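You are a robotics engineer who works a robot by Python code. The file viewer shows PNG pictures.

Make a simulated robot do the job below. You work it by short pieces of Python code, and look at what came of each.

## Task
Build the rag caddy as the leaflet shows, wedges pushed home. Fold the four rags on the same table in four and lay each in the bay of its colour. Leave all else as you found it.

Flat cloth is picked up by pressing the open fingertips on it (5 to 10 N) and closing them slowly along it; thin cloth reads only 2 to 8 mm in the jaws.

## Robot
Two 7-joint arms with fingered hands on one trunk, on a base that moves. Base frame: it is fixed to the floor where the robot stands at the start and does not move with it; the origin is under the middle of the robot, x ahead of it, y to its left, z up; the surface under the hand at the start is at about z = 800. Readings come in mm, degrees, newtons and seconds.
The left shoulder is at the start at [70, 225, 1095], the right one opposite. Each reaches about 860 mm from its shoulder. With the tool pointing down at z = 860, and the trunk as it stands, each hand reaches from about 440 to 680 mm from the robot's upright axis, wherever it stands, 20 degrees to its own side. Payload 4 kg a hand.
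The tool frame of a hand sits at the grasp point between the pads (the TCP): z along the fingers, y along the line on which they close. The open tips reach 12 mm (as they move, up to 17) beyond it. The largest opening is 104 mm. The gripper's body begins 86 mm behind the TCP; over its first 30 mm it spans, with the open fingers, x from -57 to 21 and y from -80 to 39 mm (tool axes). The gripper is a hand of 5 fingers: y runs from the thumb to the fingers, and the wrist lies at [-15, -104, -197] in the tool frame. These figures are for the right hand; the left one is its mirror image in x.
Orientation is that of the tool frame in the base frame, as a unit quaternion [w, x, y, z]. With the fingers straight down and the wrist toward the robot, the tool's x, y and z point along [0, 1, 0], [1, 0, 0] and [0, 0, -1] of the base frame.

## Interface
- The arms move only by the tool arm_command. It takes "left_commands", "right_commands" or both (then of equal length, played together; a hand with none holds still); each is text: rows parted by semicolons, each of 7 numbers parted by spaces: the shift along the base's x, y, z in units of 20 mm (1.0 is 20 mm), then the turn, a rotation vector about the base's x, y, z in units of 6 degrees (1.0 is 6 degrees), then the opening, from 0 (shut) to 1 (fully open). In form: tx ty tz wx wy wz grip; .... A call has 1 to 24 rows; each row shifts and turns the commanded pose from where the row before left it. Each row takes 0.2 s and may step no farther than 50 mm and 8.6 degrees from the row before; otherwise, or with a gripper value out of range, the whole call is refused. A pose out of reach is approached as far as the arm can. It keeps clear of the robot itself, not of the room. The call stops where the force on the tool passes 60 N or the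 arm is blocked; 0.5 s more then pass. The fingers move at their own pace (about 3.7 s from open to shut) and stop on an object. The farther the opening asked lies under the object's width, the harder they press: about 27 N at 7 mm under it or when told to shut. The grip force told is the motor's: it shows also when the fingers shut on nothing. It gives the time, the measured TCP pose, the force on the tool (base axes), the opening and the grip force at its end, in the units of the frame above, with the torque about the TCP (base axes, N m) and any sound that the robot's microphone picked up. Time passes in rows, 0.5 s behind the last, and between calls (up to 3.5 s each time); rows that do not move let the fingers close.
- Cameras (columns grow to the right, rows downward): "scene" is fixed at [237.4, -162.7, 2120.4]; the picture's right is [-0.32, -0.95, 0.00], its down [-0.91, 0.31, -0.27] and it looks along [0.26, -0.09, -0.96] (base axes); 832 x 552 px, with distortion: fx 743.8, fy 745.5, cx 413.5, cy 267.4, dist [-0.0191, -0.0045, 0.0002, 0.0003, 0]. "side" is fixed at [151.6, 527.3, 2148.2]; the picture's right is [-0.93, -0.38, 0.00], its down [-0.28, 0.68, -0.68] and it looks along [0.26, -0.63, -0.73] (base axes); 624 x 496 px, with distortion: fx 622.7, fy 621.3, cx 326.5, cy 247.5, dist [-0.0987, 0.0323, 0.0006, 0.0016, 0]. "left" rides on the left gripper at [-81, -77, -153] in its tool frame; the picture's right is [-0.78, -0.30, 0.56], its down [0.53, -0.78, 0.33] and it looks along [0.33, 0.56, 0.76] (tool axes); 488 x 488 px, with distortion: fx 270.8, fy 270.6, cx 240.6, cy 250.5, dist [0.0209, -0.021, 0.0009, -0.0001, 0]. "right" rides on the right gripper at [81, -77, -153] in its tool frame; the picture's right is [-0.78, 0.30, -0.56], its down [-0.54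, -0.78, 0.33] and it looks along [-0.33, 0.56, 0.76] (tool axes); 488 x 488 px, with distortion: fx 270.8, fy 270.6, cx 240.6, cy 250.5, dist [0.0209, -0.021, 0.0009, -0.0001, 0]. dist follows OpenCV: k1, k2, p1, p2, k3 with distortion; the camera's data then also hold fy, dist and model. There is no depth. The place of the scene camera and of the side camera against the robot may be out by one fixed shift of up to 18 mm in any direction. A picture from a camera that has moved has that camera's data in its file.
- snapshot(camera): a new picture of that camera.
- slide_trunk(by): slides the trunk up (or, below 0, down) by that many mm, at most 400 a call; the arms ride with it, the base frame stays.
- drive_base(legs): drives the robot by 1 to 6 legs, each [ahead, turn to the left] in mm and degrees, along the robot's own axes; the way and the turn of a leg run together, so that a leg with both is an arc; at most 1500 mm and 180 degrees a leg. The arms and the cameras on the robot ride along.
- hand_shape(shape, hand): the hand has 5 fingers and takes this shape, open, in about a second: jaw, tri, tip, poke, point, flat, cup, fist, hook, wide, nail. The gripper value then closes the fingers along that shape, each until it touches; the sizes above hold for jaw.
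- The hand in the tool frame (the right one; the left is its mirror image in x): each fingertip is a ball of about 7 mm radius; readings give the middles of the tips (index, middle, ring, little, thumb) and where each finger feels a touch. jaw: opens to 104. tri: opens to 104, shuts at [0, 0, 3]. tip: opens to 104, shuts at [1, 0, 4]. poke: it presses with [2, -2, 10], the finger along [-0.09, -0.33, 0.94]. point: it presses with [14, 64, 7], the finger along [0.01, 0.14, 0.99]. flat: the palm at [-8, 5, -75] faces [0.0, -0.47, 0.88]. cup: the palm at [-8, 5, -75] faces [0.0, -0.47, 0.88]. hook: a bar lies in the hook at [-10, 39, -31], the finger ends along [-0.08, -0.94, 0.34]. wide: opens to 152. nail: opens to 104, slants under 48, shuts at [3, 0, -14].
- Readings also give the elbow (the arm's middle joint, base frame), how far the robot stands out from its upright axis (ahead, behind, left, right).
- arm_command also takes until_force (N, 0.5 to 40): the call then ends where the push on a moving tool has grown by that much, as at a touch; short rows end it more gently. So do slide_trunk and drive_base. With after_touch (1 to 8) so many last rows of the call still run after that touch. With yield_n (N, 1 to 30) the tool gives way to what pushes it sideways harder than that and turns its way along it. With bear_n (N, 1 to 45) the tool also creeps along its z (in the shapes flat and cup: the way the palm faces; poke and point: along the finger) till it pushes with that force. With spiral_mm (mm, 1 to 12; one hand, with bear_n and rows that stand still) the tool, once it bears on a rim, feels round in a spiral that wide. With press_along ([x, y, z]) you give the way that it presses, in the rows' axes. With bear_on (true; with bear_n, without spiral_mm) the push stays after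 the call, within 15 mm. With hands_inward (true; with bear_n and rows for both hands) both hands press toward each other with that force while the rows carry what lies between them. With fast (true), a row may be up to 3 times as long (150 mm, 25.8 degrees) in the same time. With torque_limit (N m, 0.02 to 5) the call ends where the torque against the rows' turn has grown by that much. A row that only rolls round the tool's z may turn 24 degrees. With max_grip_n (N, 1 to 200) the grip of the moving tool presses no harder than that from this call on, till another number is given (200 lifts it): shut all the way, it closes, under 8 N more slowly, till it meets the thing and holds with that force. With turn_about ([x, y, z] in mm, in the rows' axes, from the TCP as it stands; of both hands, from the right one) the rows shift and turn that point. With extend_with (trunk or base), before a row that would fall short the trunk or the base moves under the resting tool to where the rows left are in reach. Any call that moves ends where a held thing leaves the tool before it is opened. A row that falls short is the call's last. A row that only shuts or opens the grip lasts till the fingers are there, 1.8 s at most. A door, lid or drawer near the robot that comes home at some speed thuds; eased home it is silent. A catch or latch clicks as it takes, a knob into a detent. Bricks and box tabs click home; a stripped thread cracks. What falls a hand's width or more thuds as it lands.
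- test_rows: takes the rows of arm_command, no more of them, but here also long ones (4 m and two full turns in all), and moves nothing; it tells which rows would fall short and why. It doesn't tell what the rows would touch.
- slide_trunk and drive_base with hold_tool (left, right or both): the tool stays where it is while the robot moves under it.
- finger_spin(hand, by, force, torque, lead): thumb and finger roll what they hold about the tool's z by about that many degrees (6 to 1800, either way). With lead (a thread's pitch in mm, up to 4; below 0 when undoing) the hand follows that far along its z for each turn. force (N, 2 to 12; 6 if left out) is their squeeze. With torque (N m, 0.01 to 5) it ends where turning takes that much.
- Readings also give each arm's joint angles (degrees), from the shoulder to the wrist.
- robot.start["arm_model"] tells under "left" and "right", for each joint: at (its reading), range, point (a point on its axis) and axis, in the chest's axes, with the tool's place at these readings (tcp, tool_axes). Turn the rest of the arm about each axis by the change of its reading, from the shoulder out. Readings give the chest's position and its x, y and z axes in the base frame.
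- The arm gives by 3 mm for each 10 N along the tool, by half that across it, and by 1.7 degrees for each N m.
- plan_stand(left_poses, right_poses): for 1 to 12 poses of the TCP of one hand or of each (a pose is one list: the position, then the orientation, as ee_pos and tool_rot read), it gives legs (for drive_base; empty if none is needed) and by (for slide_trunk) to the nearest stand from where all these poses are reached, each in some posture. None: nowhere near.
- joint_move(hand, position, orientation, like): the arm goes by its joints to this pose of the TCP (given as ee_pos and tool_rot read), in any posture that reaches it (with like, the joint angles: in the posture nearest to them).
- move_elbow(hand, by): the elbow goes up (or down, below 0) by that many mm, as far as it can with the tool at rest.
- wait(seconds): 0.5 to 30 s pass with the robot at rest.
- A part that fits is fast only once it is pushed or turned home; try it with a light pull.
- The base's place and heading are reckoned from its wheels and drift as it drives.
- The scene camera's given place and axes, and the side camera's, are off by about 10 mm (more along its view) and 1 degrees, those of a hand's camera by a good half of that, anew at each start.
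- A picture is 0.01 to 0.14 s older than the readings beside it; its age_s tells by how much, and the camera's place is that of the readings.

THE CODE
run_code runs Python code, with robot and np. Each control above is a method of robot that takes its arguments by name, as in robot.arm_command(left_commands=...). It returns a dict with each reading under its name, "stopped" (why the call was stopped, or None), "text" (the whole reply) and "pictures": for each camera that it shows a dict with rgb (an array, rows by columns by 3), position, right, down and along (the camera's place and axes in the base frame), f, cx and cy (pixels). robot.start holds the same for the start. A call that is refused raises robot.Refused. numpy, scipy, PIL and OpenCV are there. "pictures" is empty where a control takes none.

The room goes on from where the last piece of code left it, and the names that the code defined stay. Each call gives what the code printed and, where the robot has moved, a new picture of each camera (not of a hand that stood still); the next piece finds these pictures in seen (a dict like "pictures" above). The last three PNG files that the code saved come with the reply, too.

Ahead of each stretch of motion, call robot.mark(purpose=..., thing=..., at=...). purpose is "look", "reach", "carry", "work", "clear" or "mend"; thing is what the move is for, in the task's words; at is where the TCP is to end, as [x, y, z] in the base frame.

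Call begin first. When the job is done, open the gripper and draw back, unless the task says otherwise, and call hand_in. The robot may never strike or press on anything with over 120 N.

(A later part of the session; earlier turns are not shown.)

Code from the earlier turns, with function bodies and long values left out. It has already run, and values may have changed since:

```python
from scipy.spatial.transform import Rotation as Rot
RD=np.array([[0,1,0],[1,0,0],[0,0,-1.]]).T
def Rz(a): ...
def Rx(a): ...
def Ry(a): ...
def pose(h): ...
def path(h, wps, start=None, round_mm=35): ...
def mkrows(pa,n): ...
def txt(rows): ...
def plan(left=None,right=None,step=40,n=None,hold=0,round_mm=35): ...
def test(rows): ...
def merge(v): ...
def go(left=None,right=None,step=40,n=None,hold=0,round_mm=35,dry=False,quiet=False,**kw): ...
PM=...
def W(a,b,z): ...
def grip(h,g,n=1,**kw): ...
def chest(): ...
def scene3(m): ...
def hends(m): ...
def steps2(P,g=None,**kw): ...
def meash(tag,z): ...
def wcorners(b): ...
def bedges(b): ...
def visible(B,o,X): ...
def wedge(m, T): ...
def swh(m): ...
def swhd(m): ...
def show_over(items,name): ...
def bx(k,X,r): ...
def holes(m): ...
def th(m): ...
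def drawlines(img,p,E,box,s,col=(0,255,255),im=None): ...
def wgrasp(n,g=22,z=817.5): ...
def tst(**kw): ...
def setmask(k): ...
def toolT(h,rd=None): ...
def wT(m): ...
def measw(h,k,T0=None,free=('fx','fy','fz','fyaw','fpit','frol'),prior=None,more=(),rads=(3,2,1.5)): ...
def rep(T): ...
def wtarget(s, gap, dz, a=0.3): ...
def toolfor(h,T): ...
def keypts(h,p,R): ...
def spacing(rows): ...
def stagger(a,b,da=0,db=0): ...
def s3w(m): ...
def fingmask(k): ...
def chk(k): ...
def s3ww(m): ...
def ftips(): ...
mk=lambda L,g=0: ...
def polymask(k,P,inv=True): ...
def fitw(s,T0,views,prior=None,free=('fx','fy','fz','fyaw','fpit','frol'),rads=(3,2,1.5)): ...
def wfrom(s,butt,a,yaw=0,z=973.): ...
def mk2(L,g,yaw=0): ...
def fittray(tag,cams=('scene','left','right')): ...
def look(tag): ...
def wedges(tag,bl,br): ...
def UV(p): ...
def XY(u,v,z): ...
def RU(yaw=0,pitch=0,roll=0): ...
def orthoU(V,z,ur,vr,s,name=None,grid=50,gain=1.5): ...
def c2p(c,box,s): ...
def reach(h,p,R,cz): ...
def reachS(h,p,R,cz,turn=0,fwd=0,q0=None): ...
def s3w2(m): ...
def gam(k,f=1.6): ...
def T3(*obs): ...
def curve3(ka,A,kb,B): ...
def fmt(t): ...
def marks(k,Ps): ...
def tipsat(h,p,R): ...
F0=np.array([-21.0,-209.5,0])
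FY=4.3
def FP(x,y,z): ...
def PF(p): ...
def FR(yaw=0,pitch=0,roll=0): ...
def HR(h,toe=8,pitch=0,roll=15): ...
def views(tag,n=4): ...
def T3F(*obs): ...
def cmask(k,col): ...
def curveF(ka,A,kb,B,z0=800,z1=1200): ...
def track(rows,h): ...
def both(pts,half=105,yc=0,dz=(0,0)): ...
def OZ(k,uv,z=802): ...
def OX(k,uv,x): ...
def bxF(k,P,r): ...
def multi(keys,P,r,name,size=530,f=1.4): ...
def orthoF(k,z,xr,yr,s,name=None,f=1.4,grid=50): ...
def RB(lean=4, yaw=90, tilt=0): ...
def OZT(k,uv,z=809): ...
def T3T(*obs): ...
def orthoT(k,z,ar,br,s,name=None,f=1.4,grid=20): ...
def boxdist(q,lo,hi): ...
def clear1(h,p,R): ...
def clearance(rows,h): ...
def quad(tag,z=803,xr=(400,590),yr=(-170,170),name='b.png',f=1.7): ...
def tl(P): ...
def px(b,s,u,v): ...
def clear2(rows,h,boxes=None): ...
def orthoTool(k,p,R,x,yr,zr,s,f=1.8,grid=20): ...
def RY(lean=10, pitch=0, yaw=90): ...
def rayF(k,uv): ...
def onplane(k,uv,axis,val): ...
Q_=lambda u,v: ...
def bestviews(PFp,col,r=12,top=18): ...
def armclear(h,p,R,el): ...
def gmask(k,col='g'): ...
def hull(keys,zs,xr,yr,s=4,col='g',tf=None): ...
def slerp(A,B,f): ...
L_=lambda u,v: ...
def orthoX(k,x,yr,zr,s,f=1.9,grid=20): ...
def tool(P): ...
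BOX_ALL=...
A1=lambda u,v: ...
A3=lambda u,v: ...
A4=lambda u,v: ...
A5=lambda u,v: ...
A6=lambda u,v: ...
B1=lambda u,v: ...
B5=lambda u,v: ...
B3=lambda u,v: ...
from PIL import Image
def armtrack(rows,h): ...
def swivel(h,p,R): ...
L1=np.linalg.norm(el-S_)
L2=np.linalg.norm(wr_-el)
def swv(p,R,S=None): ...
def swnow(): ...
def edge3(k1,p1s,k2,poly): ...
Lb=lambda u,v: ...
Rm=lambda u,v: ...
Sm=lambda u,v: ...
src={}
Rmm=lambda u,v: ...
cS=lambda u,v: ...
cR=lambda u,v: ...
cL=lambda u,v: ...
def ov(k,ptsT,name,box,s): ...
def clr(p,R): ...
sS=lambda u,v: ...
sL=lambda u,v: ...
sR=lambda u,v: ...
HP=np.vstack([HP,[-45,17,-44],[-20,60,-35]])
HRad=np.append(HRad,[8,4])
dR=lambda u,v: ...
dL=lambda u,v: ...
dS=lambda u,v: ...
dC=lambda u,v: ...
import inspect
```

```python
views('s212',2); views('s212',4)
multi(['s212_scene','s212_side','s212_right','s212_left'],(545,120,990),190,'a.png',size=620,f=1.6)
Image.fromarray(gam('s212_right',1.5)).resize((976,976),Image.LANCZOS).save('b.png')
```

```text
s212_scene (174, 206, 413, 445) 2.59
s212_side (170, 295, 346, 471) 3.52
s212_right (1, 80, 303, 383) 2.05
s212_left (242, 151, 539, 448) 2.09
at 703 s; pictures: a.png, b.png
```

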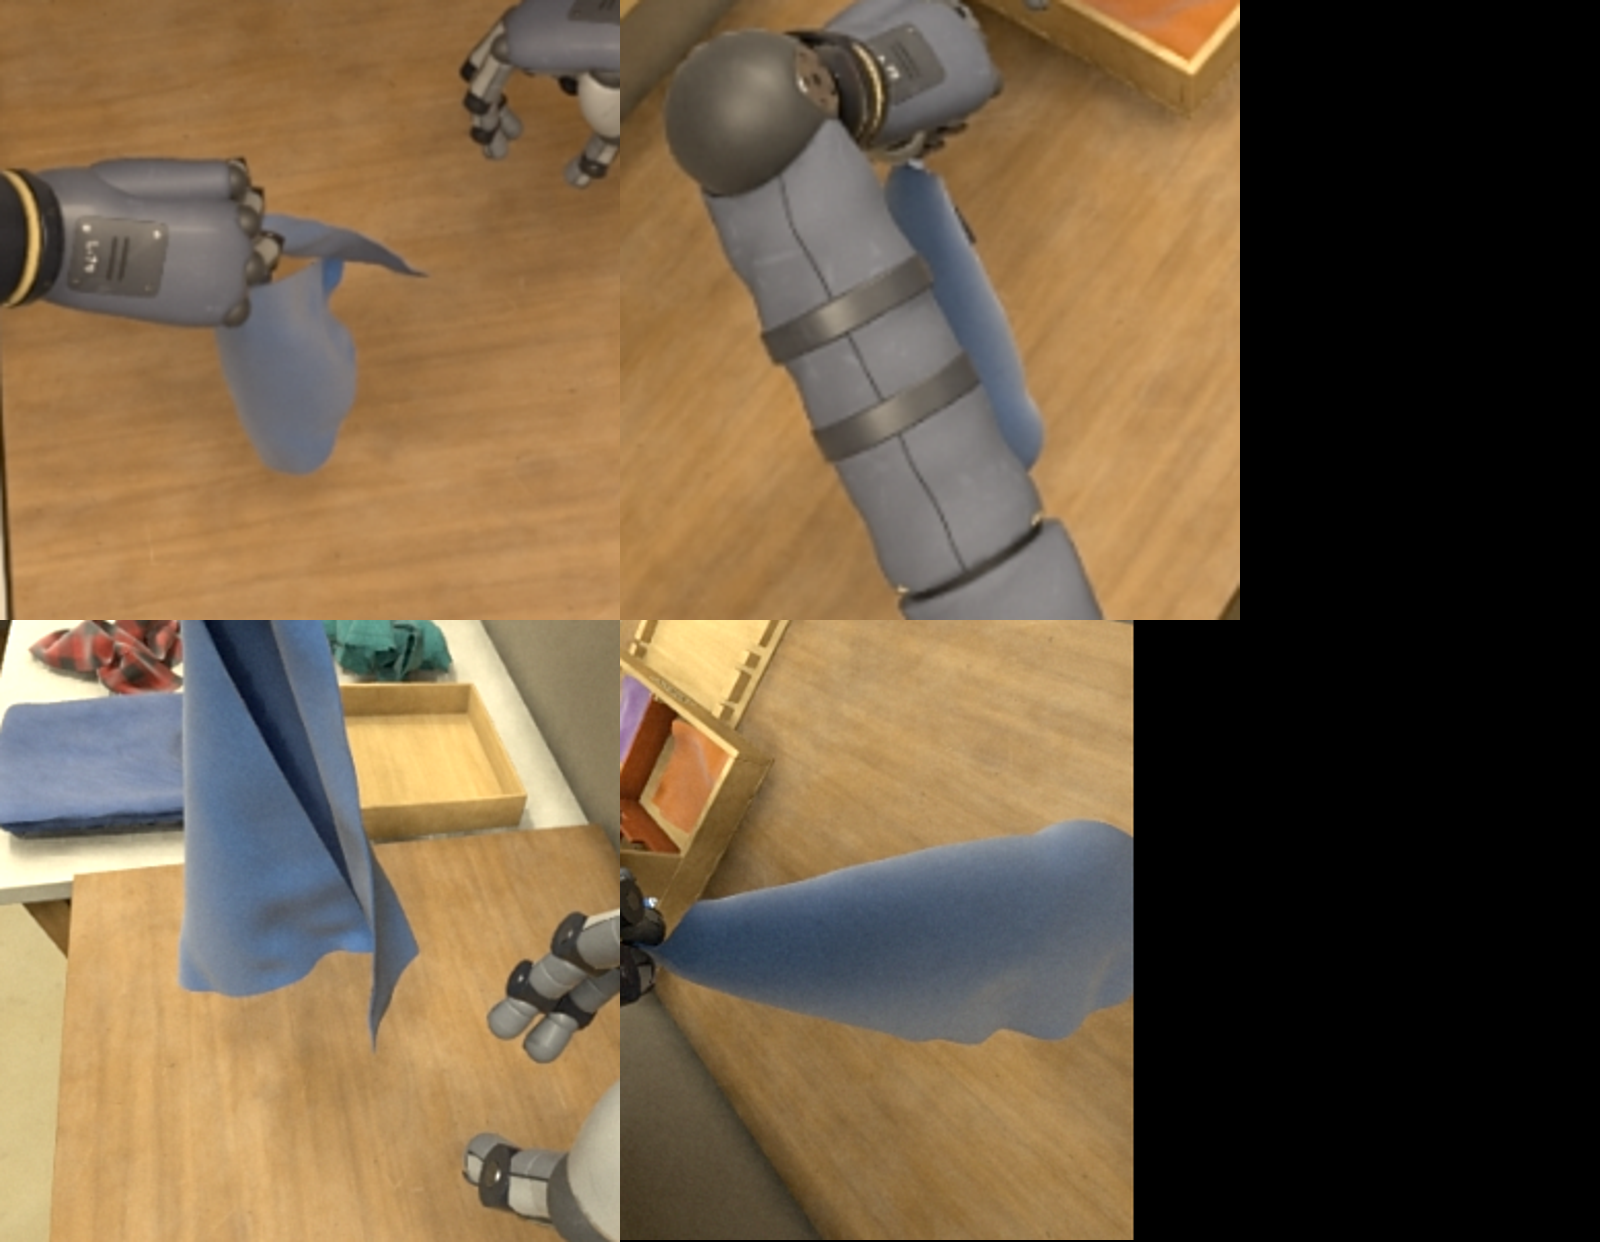

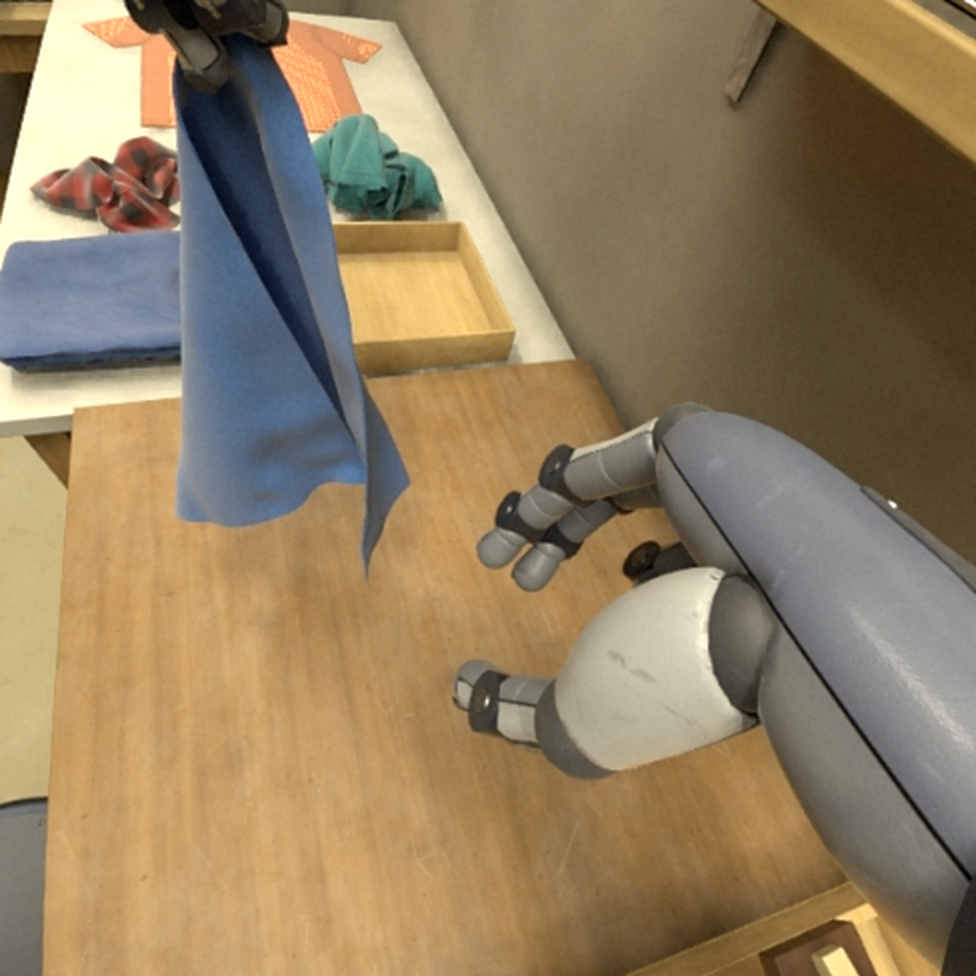

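```python
X,e=T3F(('s212_scene',(339.3,312.2)),('s212_right',(183.5,290.5))); print(X,e)
multi(['s212_scene','s212_right'],X+np.array([0,25,30]),90,'a.png',size=800,f=1.6)
print([ (j['at'],j['range']) for j in robot.start['arm_model']['left']['joints']] if 'joints' in robot.start['arm_model']['left'] else robot.start['arm_model']['left'])
print(chest(),L1,L2)
Image.fromarray(orthoF('s212_scene',800,(300,950),(-300,450),1.3,f=1.5)).save('b.png')
```

```text
[548.2  47.3 958.5] [1.6, 1.6]
s212_scene (265, 256, 378, 369) 7.08
s212_right (95, 185, 249, 339) 5.19
{'at': [108.1, -1.72, -71.01, 61.37, 63.94, -97.17, 58.29], 'range': [[-66.0, 170.0], [-23.0, 147.0], [-147.0, 147.0], [2.0, 144.0], [-164.0, 164.0], [-115.0, 115.0], [-172.0, 172.0]], 'point': [[69.8, 155.3, 0.0], [69.8, 225.3, 0.0], [163.9, 222.3, 30.8], [380.8, 196.5, 108.6], [432.7, 121.3, 152.1], [504.9, -56.6, 239.1], [538.0, -56.5, 195.2]], 'axis': [[0.0, -1.0, 0.0002], [-0.3109, 0.0002, 0.9505], [-0.95, 0.0299, -0.3107], [0.2847, -0.3255, -0.9017], [-0.3427, 0.8439, -0.4128], [-0.6792, -0.5262, -0.5116], [-0.6011, -0.0011, 0.7992]], 'slides': [False, False, False, False, False, False, False], 'tcp': [609.2, -71.4, 41.8], 'tool_axes': [[-0.0012, 1.0, 0.0004], [1.0, 0.0012, -0.0009], [-0.0009, 0.0004, -1.0]]}
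(array([ -24.1, -207.9, 1146.4]), array([[ 1. , -0.1,  0. ],
       [ 0.1,  1. ,  0. ],
       [ 0. ,  0. ,  1. ]])) 330.56238087282014 310.9638526394113
at 703 s; pictures: a.png, b.png
```

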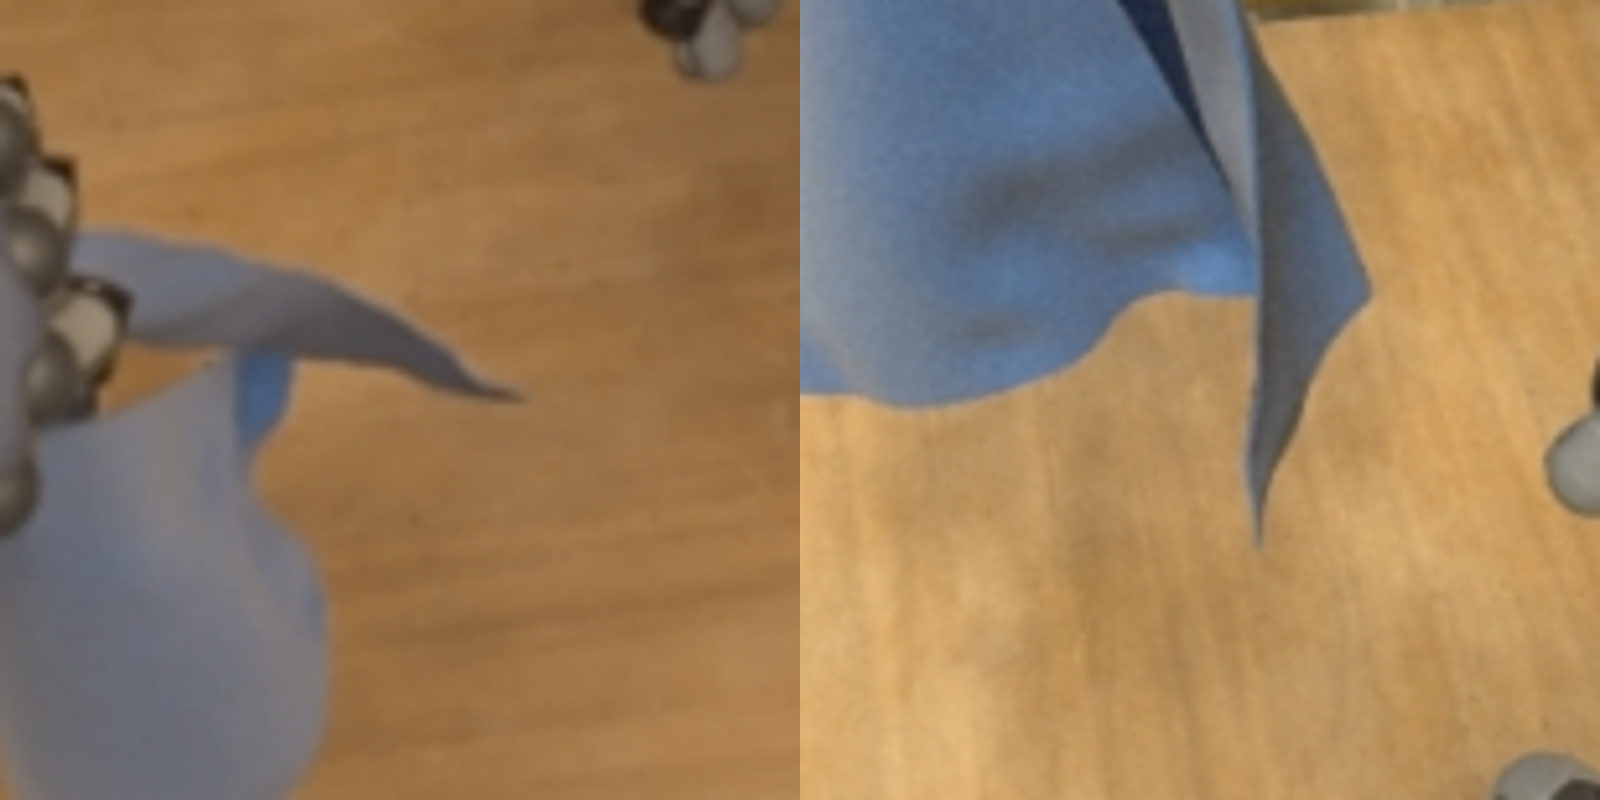

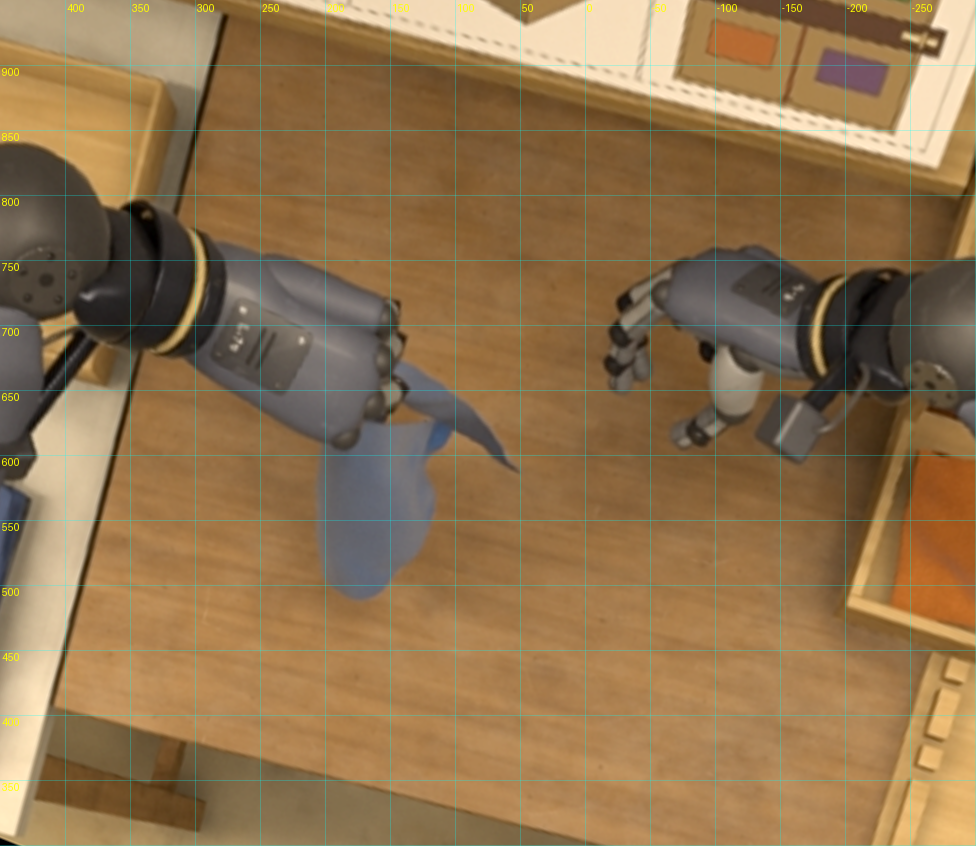

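```python
def longrows(h,poses,g=0):
    p,R=pose(h); out=[]
    for p2,R2 in poses:
        out.append(list((p2-p)/20)+list(np.degrees(Rot.from_matrix(R2@R.T).as_rotvec())/6)+[g]); p,R=p2,R2
    return out
def EP(phi,c,u,z,pi,half=105,rl=50,toe=8):
    o=Rz(phi); cl=np.array([c[0],c[1],0.])+o@np.array([u,half,0])+[0,0,z]; cr=np.array([c[0],c[1],0.])+o@np.array([u,-half,0])+[0,0,z]
    return (FP(*cl),Rz(FY+phi)@Ry(pi)@Rz(-180+toe)@Rx(rl)@RD),(FP(*cr),Rz(phi)@HR('right',8,pi,15))
for phi in (0,15,30):
  for rl in (45,):
    for name,seq in (('std',[(40,1078,0),(20,1042,0),(-27,1014,0),(-122,927,0),(-73,900,8),(-22,856,18),(0,822,23)]),('rev',[(-40,1078,0),(-20,1042,0),(27,1014,0),(122,927,0),(73,900,-8),(22,856,-18),(0,822,-23)])):
        c=(540,40) if name=='std' else (440,30)
        ps=[EP(phi,c,u,z,pi,rl=rl) for u,z,pi in seq]
        t=robot.test_rows(left_commands=txt(longrows('left',[a for a,b in ps])),right_commands=txt(longrows('right',[b for a,b in ps])))['text']
        print(phi,rl,name,[l[:330] for l in t.split('\n') if 'fingertips' not in l])
```

```text
0 45 std ['left hand would fall short: row 7 (row 7: joint 6 at its end (1 is at the shoulder); short by 16.0 mm and 2.0 degrees; the last pose is in reach with the trunk moved by -100.0 mm; with extend_with the robot looks for a place from which the rows are in reach)']
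0 45 rev ['every row is in reach']
15 45 std ['every row is in reach']
15 45 rev ['every row is in reach']
30 45 std ['every row is in reach']
30 45 rev ['every row is in reach']
at 703 s; pictures: scene, side
```

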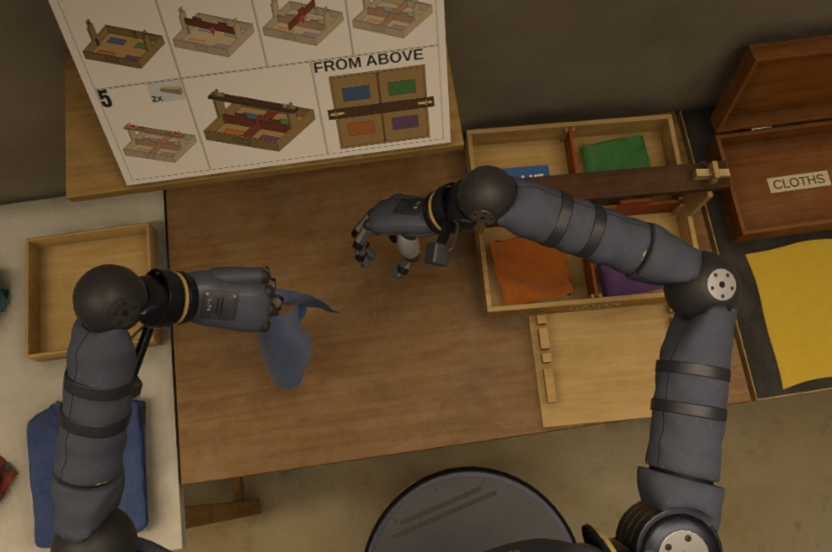

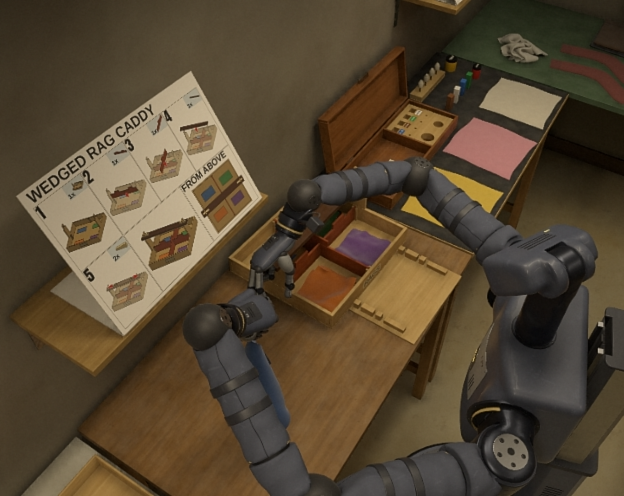

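```python
views('s212',4)
multi(['s212_scene','s212_right'],(548,60,975),55,'a.png',size=800,f=1.6)
```

```text
s212_scene (296, 277, 364, 346) 11.76
s212_right (131, 230, 223, 322) 8.7
at 703 s; pictures: a.png
```

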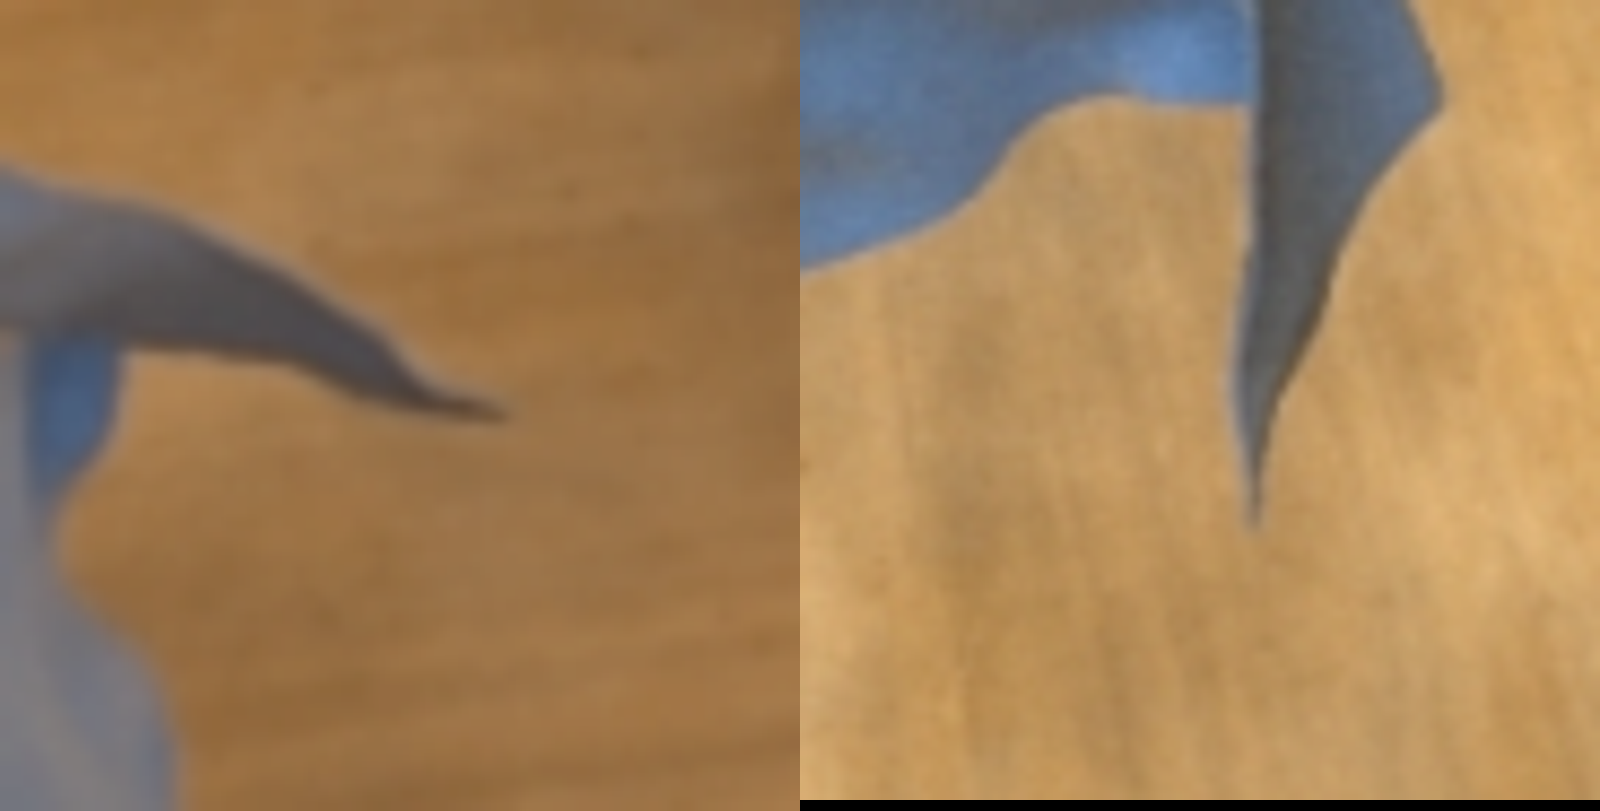

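```python
S=lambda u,v:(296+u/11.76-.5,277+v/11.76-.5); Q=lambda u,v:(131+(u-800)/8.7-.5,230+v/8.7-.5)
tip,e=T3F(('s212_scene',S(516,415)),('s212_right',Q(1256,540))); print(tip,e)
up=edge3('s212_right',[Q(1240,450),Q(1230,380),Q(1240,280),Q(1250,150),Q(1252,20)],'s212_scene',[S(516,415),S(440,417),S(370,402),S(290,362),S(200,350),S(100,340),S(0,325)])
lo=edge3('s212_right',[Q(1270,450),Q(1290,385),Q(1325,310),Q(1365,205),Q(1445,100)],'s212_scene',[S(516,415),S(440,385),S(385,330),S(290,265),S(180,212),S(50,180),S(0,160)])
for n,L in (('up',up),('lo',lo)):
    for X,e,q in L: print(n,X,e,q,np.linalg.norm(X-tip).round(),((X-tip)/np.linalg.norm(X-tip)).round(2))
ks=sorted(src.keys()); 
for k in ks:
    if 'e_lo' in src[k] or 'elo' in src[k]: last=k
print(last); print(src[last][:1500])
```

```text
[548.   46.9 957.8] [0.7, 0.7]
up [552.2  59.2 960.3] [0.0, 0.0] [330.9 311.5] 13.0 [0.3 0.9 0.2]
up [553.4  64.5 971.4] [0.0, 0.0] [326.7 310.6] 23.0 [0.2 0.8 0.6]
up [558.3  71.3 984.4] [0.0, 0.0] [320.6 307.5] 38.0 [0.3 0.7 0.7]
up [568.1  88.6 985.6] [0.0, 0.0] [308.1 305.8] 54.0 [0.4 0.8 0.5]
up [576.3 104.9 990.7] [0.0, 0.0] [296.1 304.2] 72.0 [0.4 0.8 0.5]
lo [554.8  55.4 964.9] [0.1, 0.1] [332.3 308.6] 13.0 [0.5 0.7 0.6]
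lo [559.1  58.2 975.7] [0.0, 0.0] [328.9 305.2] 24.0 [0.5 0.5 0.8]
lo [566.9  63.7 981.2] [0.1, 0.1] [323.5 301.3] 34.0 [0.6 0.5 0.7]
lo [577.7  73.3 986.6] [0.0, 0.0] [315.  296.5] 49.0 [0.6 0.5 0.6]
lo [605.1  97.9 961.6] [0.0, 0.0] [297.  290.7] 77.0 [0.7 0.7 0.1]
Traceback (most recent call last):
  File "code415", line 10, in <module>
    print(last); print(src[last][:1500])
          ^^^^
NameError: name 'last' is not defined
at 703 s; pictures: none, as the robot has not moved
```

```python
e_up=np.array([0.12,0.33,0.93]); e_up/=np.linalg.norm(e_up); e_lo=np.array([0.5,0.8,-0.34]); e_lo-=e_up*(e_lo@e_up); e_lo/=np.linalg.norm(e_lo)
Rg=FR(-30,4,70); zF=Rz(-FY)@Rg[:,2]; print(zF.round(2),(Rz(-FY)@Rg[:,0]).round(2),e_lo.round(2))
G=tip+12*e_lo+16*e_up-4*zF; pre=G-42*zF; print(G,pre)
wp=[(FP(535,-22,1030),FR(0,2,50),0.27),(FP(*pre),Rg,0.27)]
rows=plan(right=wp,step=42); print(len(rows['right']),min(spacing(rows)),min(clear2(rows,'right')),test(rows)[:200])
if 'every row' in test(rows):
    robot.mark(purpose='reach',thing='blue rag, second corner',at=list(FP(*G)))
    r=go(right=wp,step=42)
```

```text
[ 0.5  0.8 -0.3] [0.2 0.3 0.9] [ 0.5  0.8 -0.3]
[554.1  58.5 970. ] [535.2  23.8 984.3]
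13 197 (49, 19, 11) every row is in reach
right fingertips at the last pose, as now bent (base frame): [[534.0, -151.0, 988.0], [530.0, -155.0, 972.0], [478.0, -198.0, 980.0], [472.0, -206.0, 972.0], [490.0, -134.0, 985.
t 706.5 stopped: None
  right [511.1, -146.3, 984.4] ypr [-25.3   4.6  70.2] F [0.0, -0.6, -1.3] M [-0.13, -0.03, 0.26] w 26.3 gf 0.1 q [ 60.  35. -78. 125.   0. -67. 153.] el [318.0, -584.0, 1007.0]
  > right joints allow a turn about the tool's z of: [90.0, -230.0]
  > stops so far: 1, the hardest at 83 N
at 707 s; pictures: scene, right, side
```

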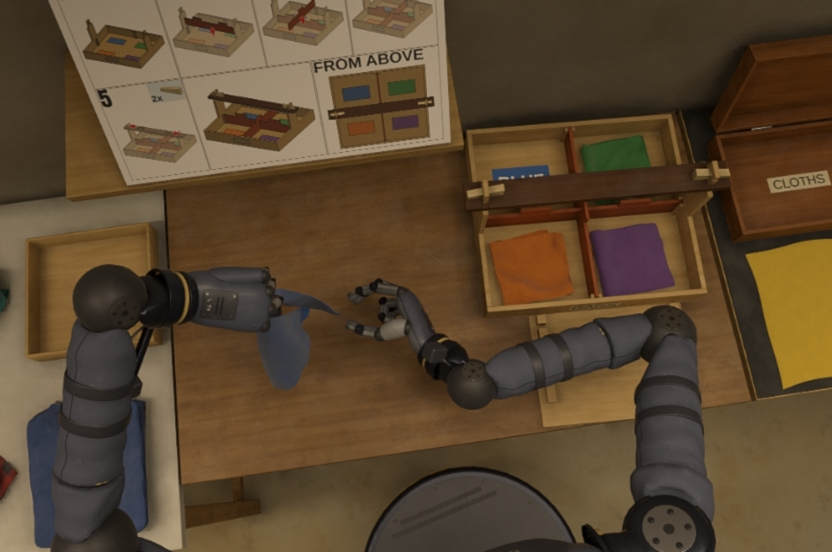

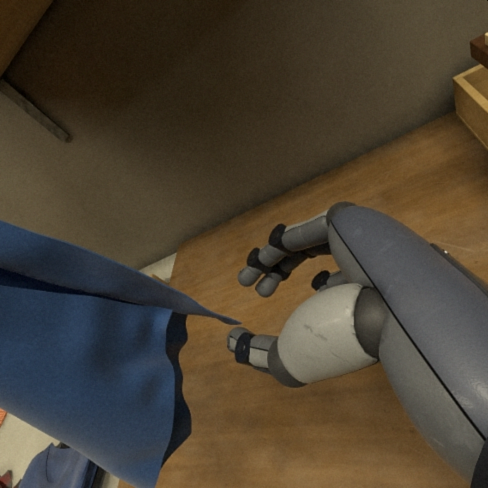

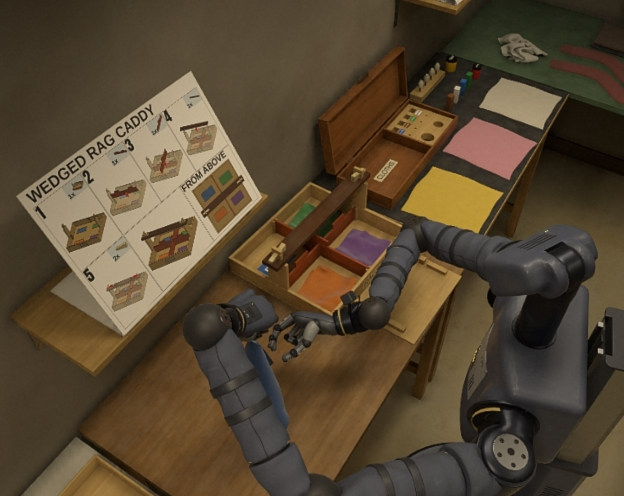

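```python
views('s213',2); views('s213',4)
multi(['s213_scene','s213_right','s213_side','s213_left'],(548,50,970),70,'a.png',size=700,f=1.6)
```

```text
s213_scene (293, 267, 379, 353) 8.14
s213_right (139, 228, 317, 405) 3.93
s213_side (238, 330, 300, 392) 11.29
s213_left (300, 232, 395, 327) 7.37
at 707 s; pictures: a.png
```

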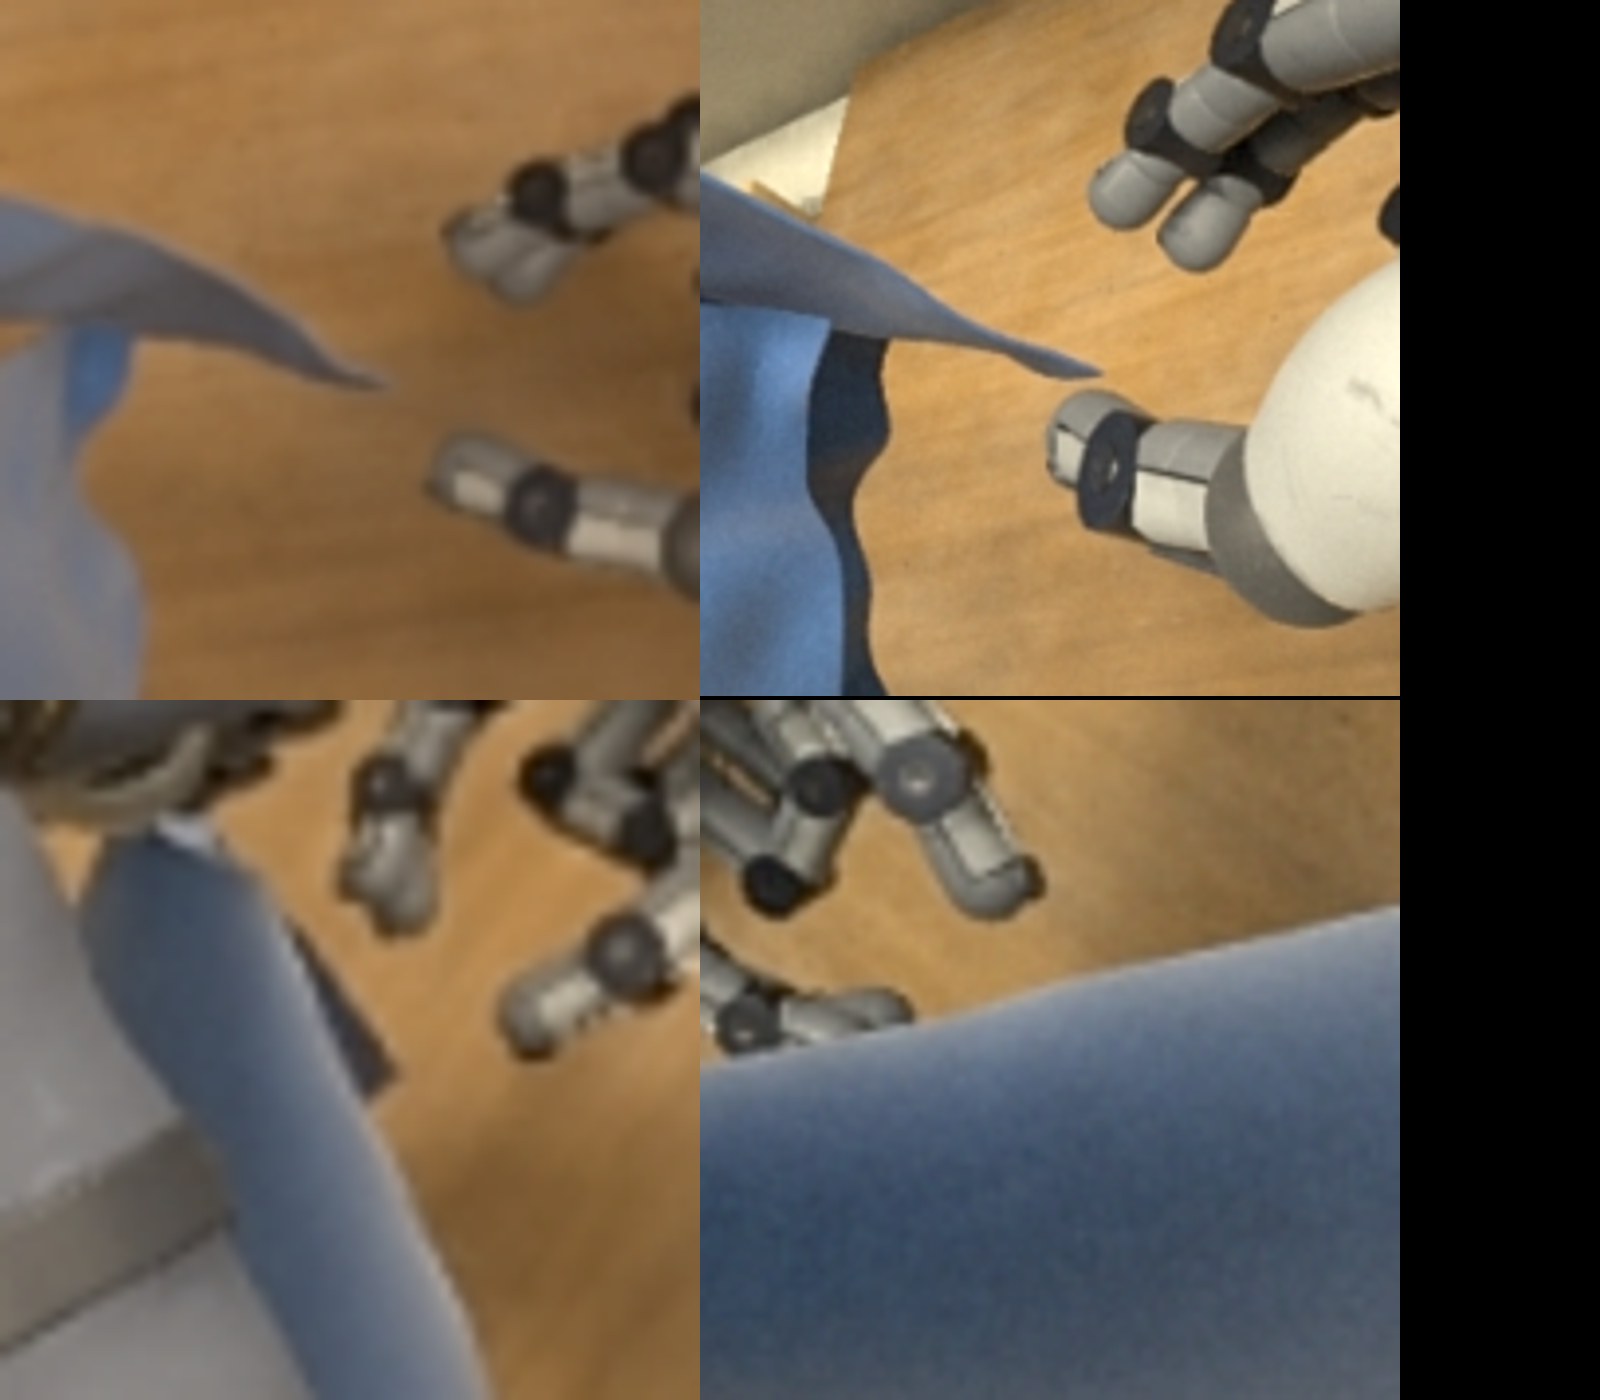

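```python
o_s=('s213_scene',(293+392/8.14-.5,267+386/8.14-.5)); o_r=('s213_right',(139+403/3.93-.5,228+374/3.93-.5)); o_d=('s213_side',(238+400/11.29-.5,330+378/11.29-.5)); o_r0=('s212_right',Q(1256,540))
print(T3F(o_s,o_r),T3F(o_r,o_r0),T3F(o_s,o_r,o_d),T3F(o_s,o_r,o_d,o_r0))
print('C1',T3F(('s213_right',(139+130/3.93-.5,228+318/3.93-.5)),('s212_right',(184,240))))
tip=T3F(o_s,o_r,o_r0)[0]; G=tip+12*e_lo+16*e_up-4*zF; print(tip,G)
```

```text
(array([543. ,  45.3, 961.8]), [1.0, 1.0]) (array([549.3,  48.5, 954.5]), [0.2, 0.2]) (array([542.9,  45.7, 960.8]), [0.5, 1.7, 1.2]) (array([544.5,  45.8, 960. ]), [1.8, 0.6, 2.5, 3.7])
C1 (array([574.8,  96.4, 984.5]), [0.7, 0.7])
[545.8  46.3 958.9] [551.9  57.9 971.1]
at 707 s; pictures: none, as the robot has not moved
```

```python
G=np.array([552.5,58.3,970.])
robot.mark(purpose='reach',thing='blue rag, second corner',at=list(FP(*G)))
r=go(right=[(FP(*G),Rg,0.27)],step=14)
views('s214',2); views('s214',4)
multi(['s214_scene','s214_right','s214_side'],(550,55,968),50,'a.png',size=600,f=1.6)
```

```text
t 708.2 stopped: None
  right [525.0, -109.8, 969.7] ypr [-25.7   4.   70.2] F [-1.0, -3.2, -0.8] M [-0.05, -0.09, 0.36] w 26.3 gf 0.0 q [ 56.  27. -76. 118.  -3. -67. 150.] el [323.0, -543.0, 980.0]
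  > right joints allow a turn about the tool's z of: [100.0, -240.0]
  > stops so far: 1, the hardest at 83 N
s214_scene (302, 279, 364, 341) 9.68
s214_right (183, 234, 330, 380) 4.08
s214_side (245, 341, 290, 385) 13.33
at 708 s; pictures: scene, right, side, a.png
```

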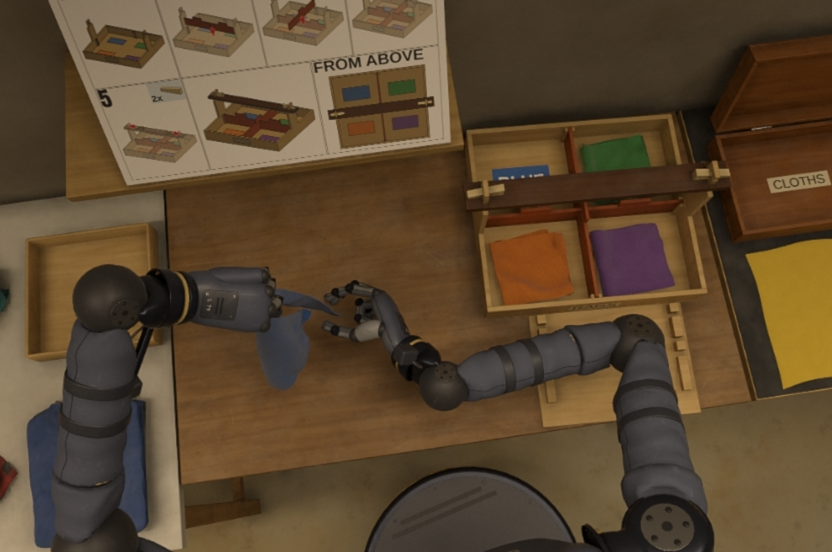

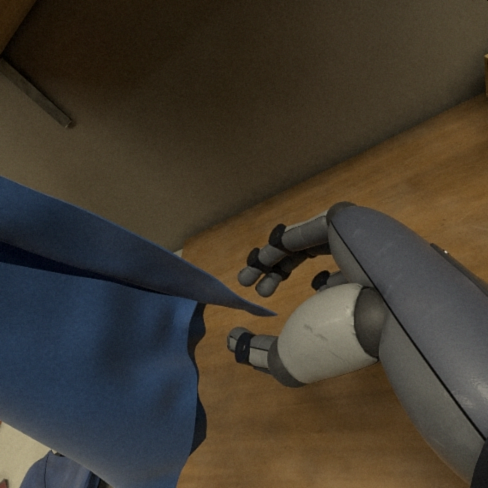

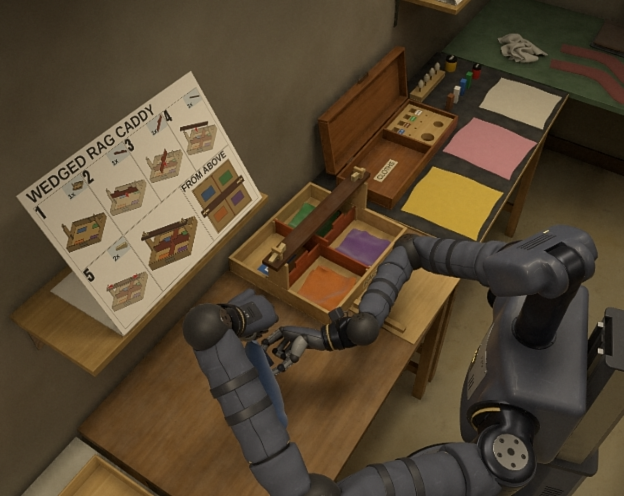

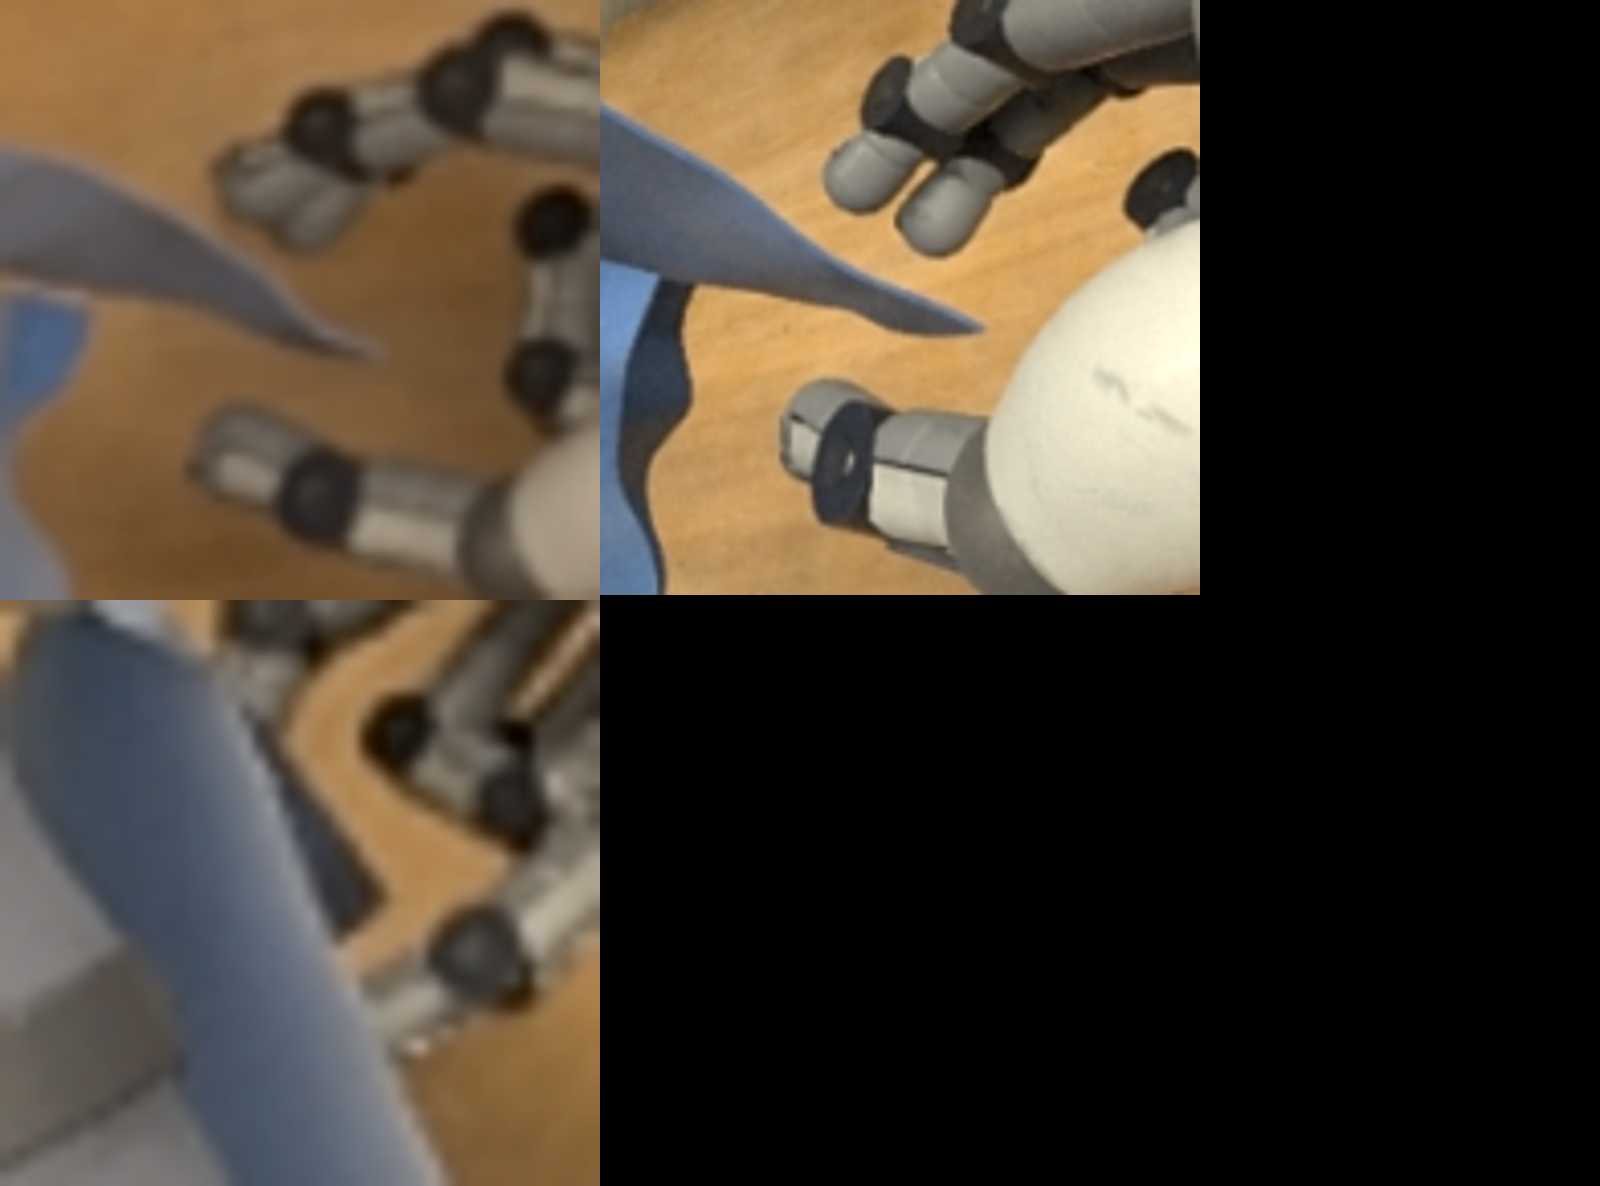

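```python
X,e=T3F(('s214_scene',(302+385/9.68-.5,279+353/9.68-.5)),('s214_right',(183+388/4.08-.5,234+328/4.08-.5)),('s214_side',(245+387/13.33-.5,341+298/13.33-.5)))
p,R=pose('right'); t=R.T@(FP(*X)-p); print(X,e,t)
if -22<t[0]<-10 and -16<t[2]<-4:
    robot.mark(purpose='reach',thing='blue rag, second corner',at=list(FP(*G)))
    r=grip('right',0,2)
```

```text
[541.   45.4 961.3] [0.7, 1.4, 0.7] [-13.8  -2.3 -12.9]
t 709.7 stopped: None
  right [525.0, -109.9, 969.8] ypr [-25.7   4.   70.2] F [-1.0, -3.2, -0.7] M [-0.04, -0.08, 0.36] w 0.0 gf 23.6 q [ 56.  27. -76. 118.  -3. -67. 150.] el [323.0, -543.0, 980.0]
  > left_mean force: [-0.02, -0.12, -0.86]
  > right_mean force: [-0.97, -3.17, -0.7]
  > right joints allow a turn about the tool's z of: [100.0, -240.0]
  > stops so far: 1, the hardest at 83 N
  tips [[9.9, 2.8, 3.8], [-8.0, 3.7, 5.5], [-25.5, -6.9, -54.9], [-35.8, -8.2, -62.1], [0.1, -9.1, 5.4]]
at 710 s; pictures: scene, right, side
```

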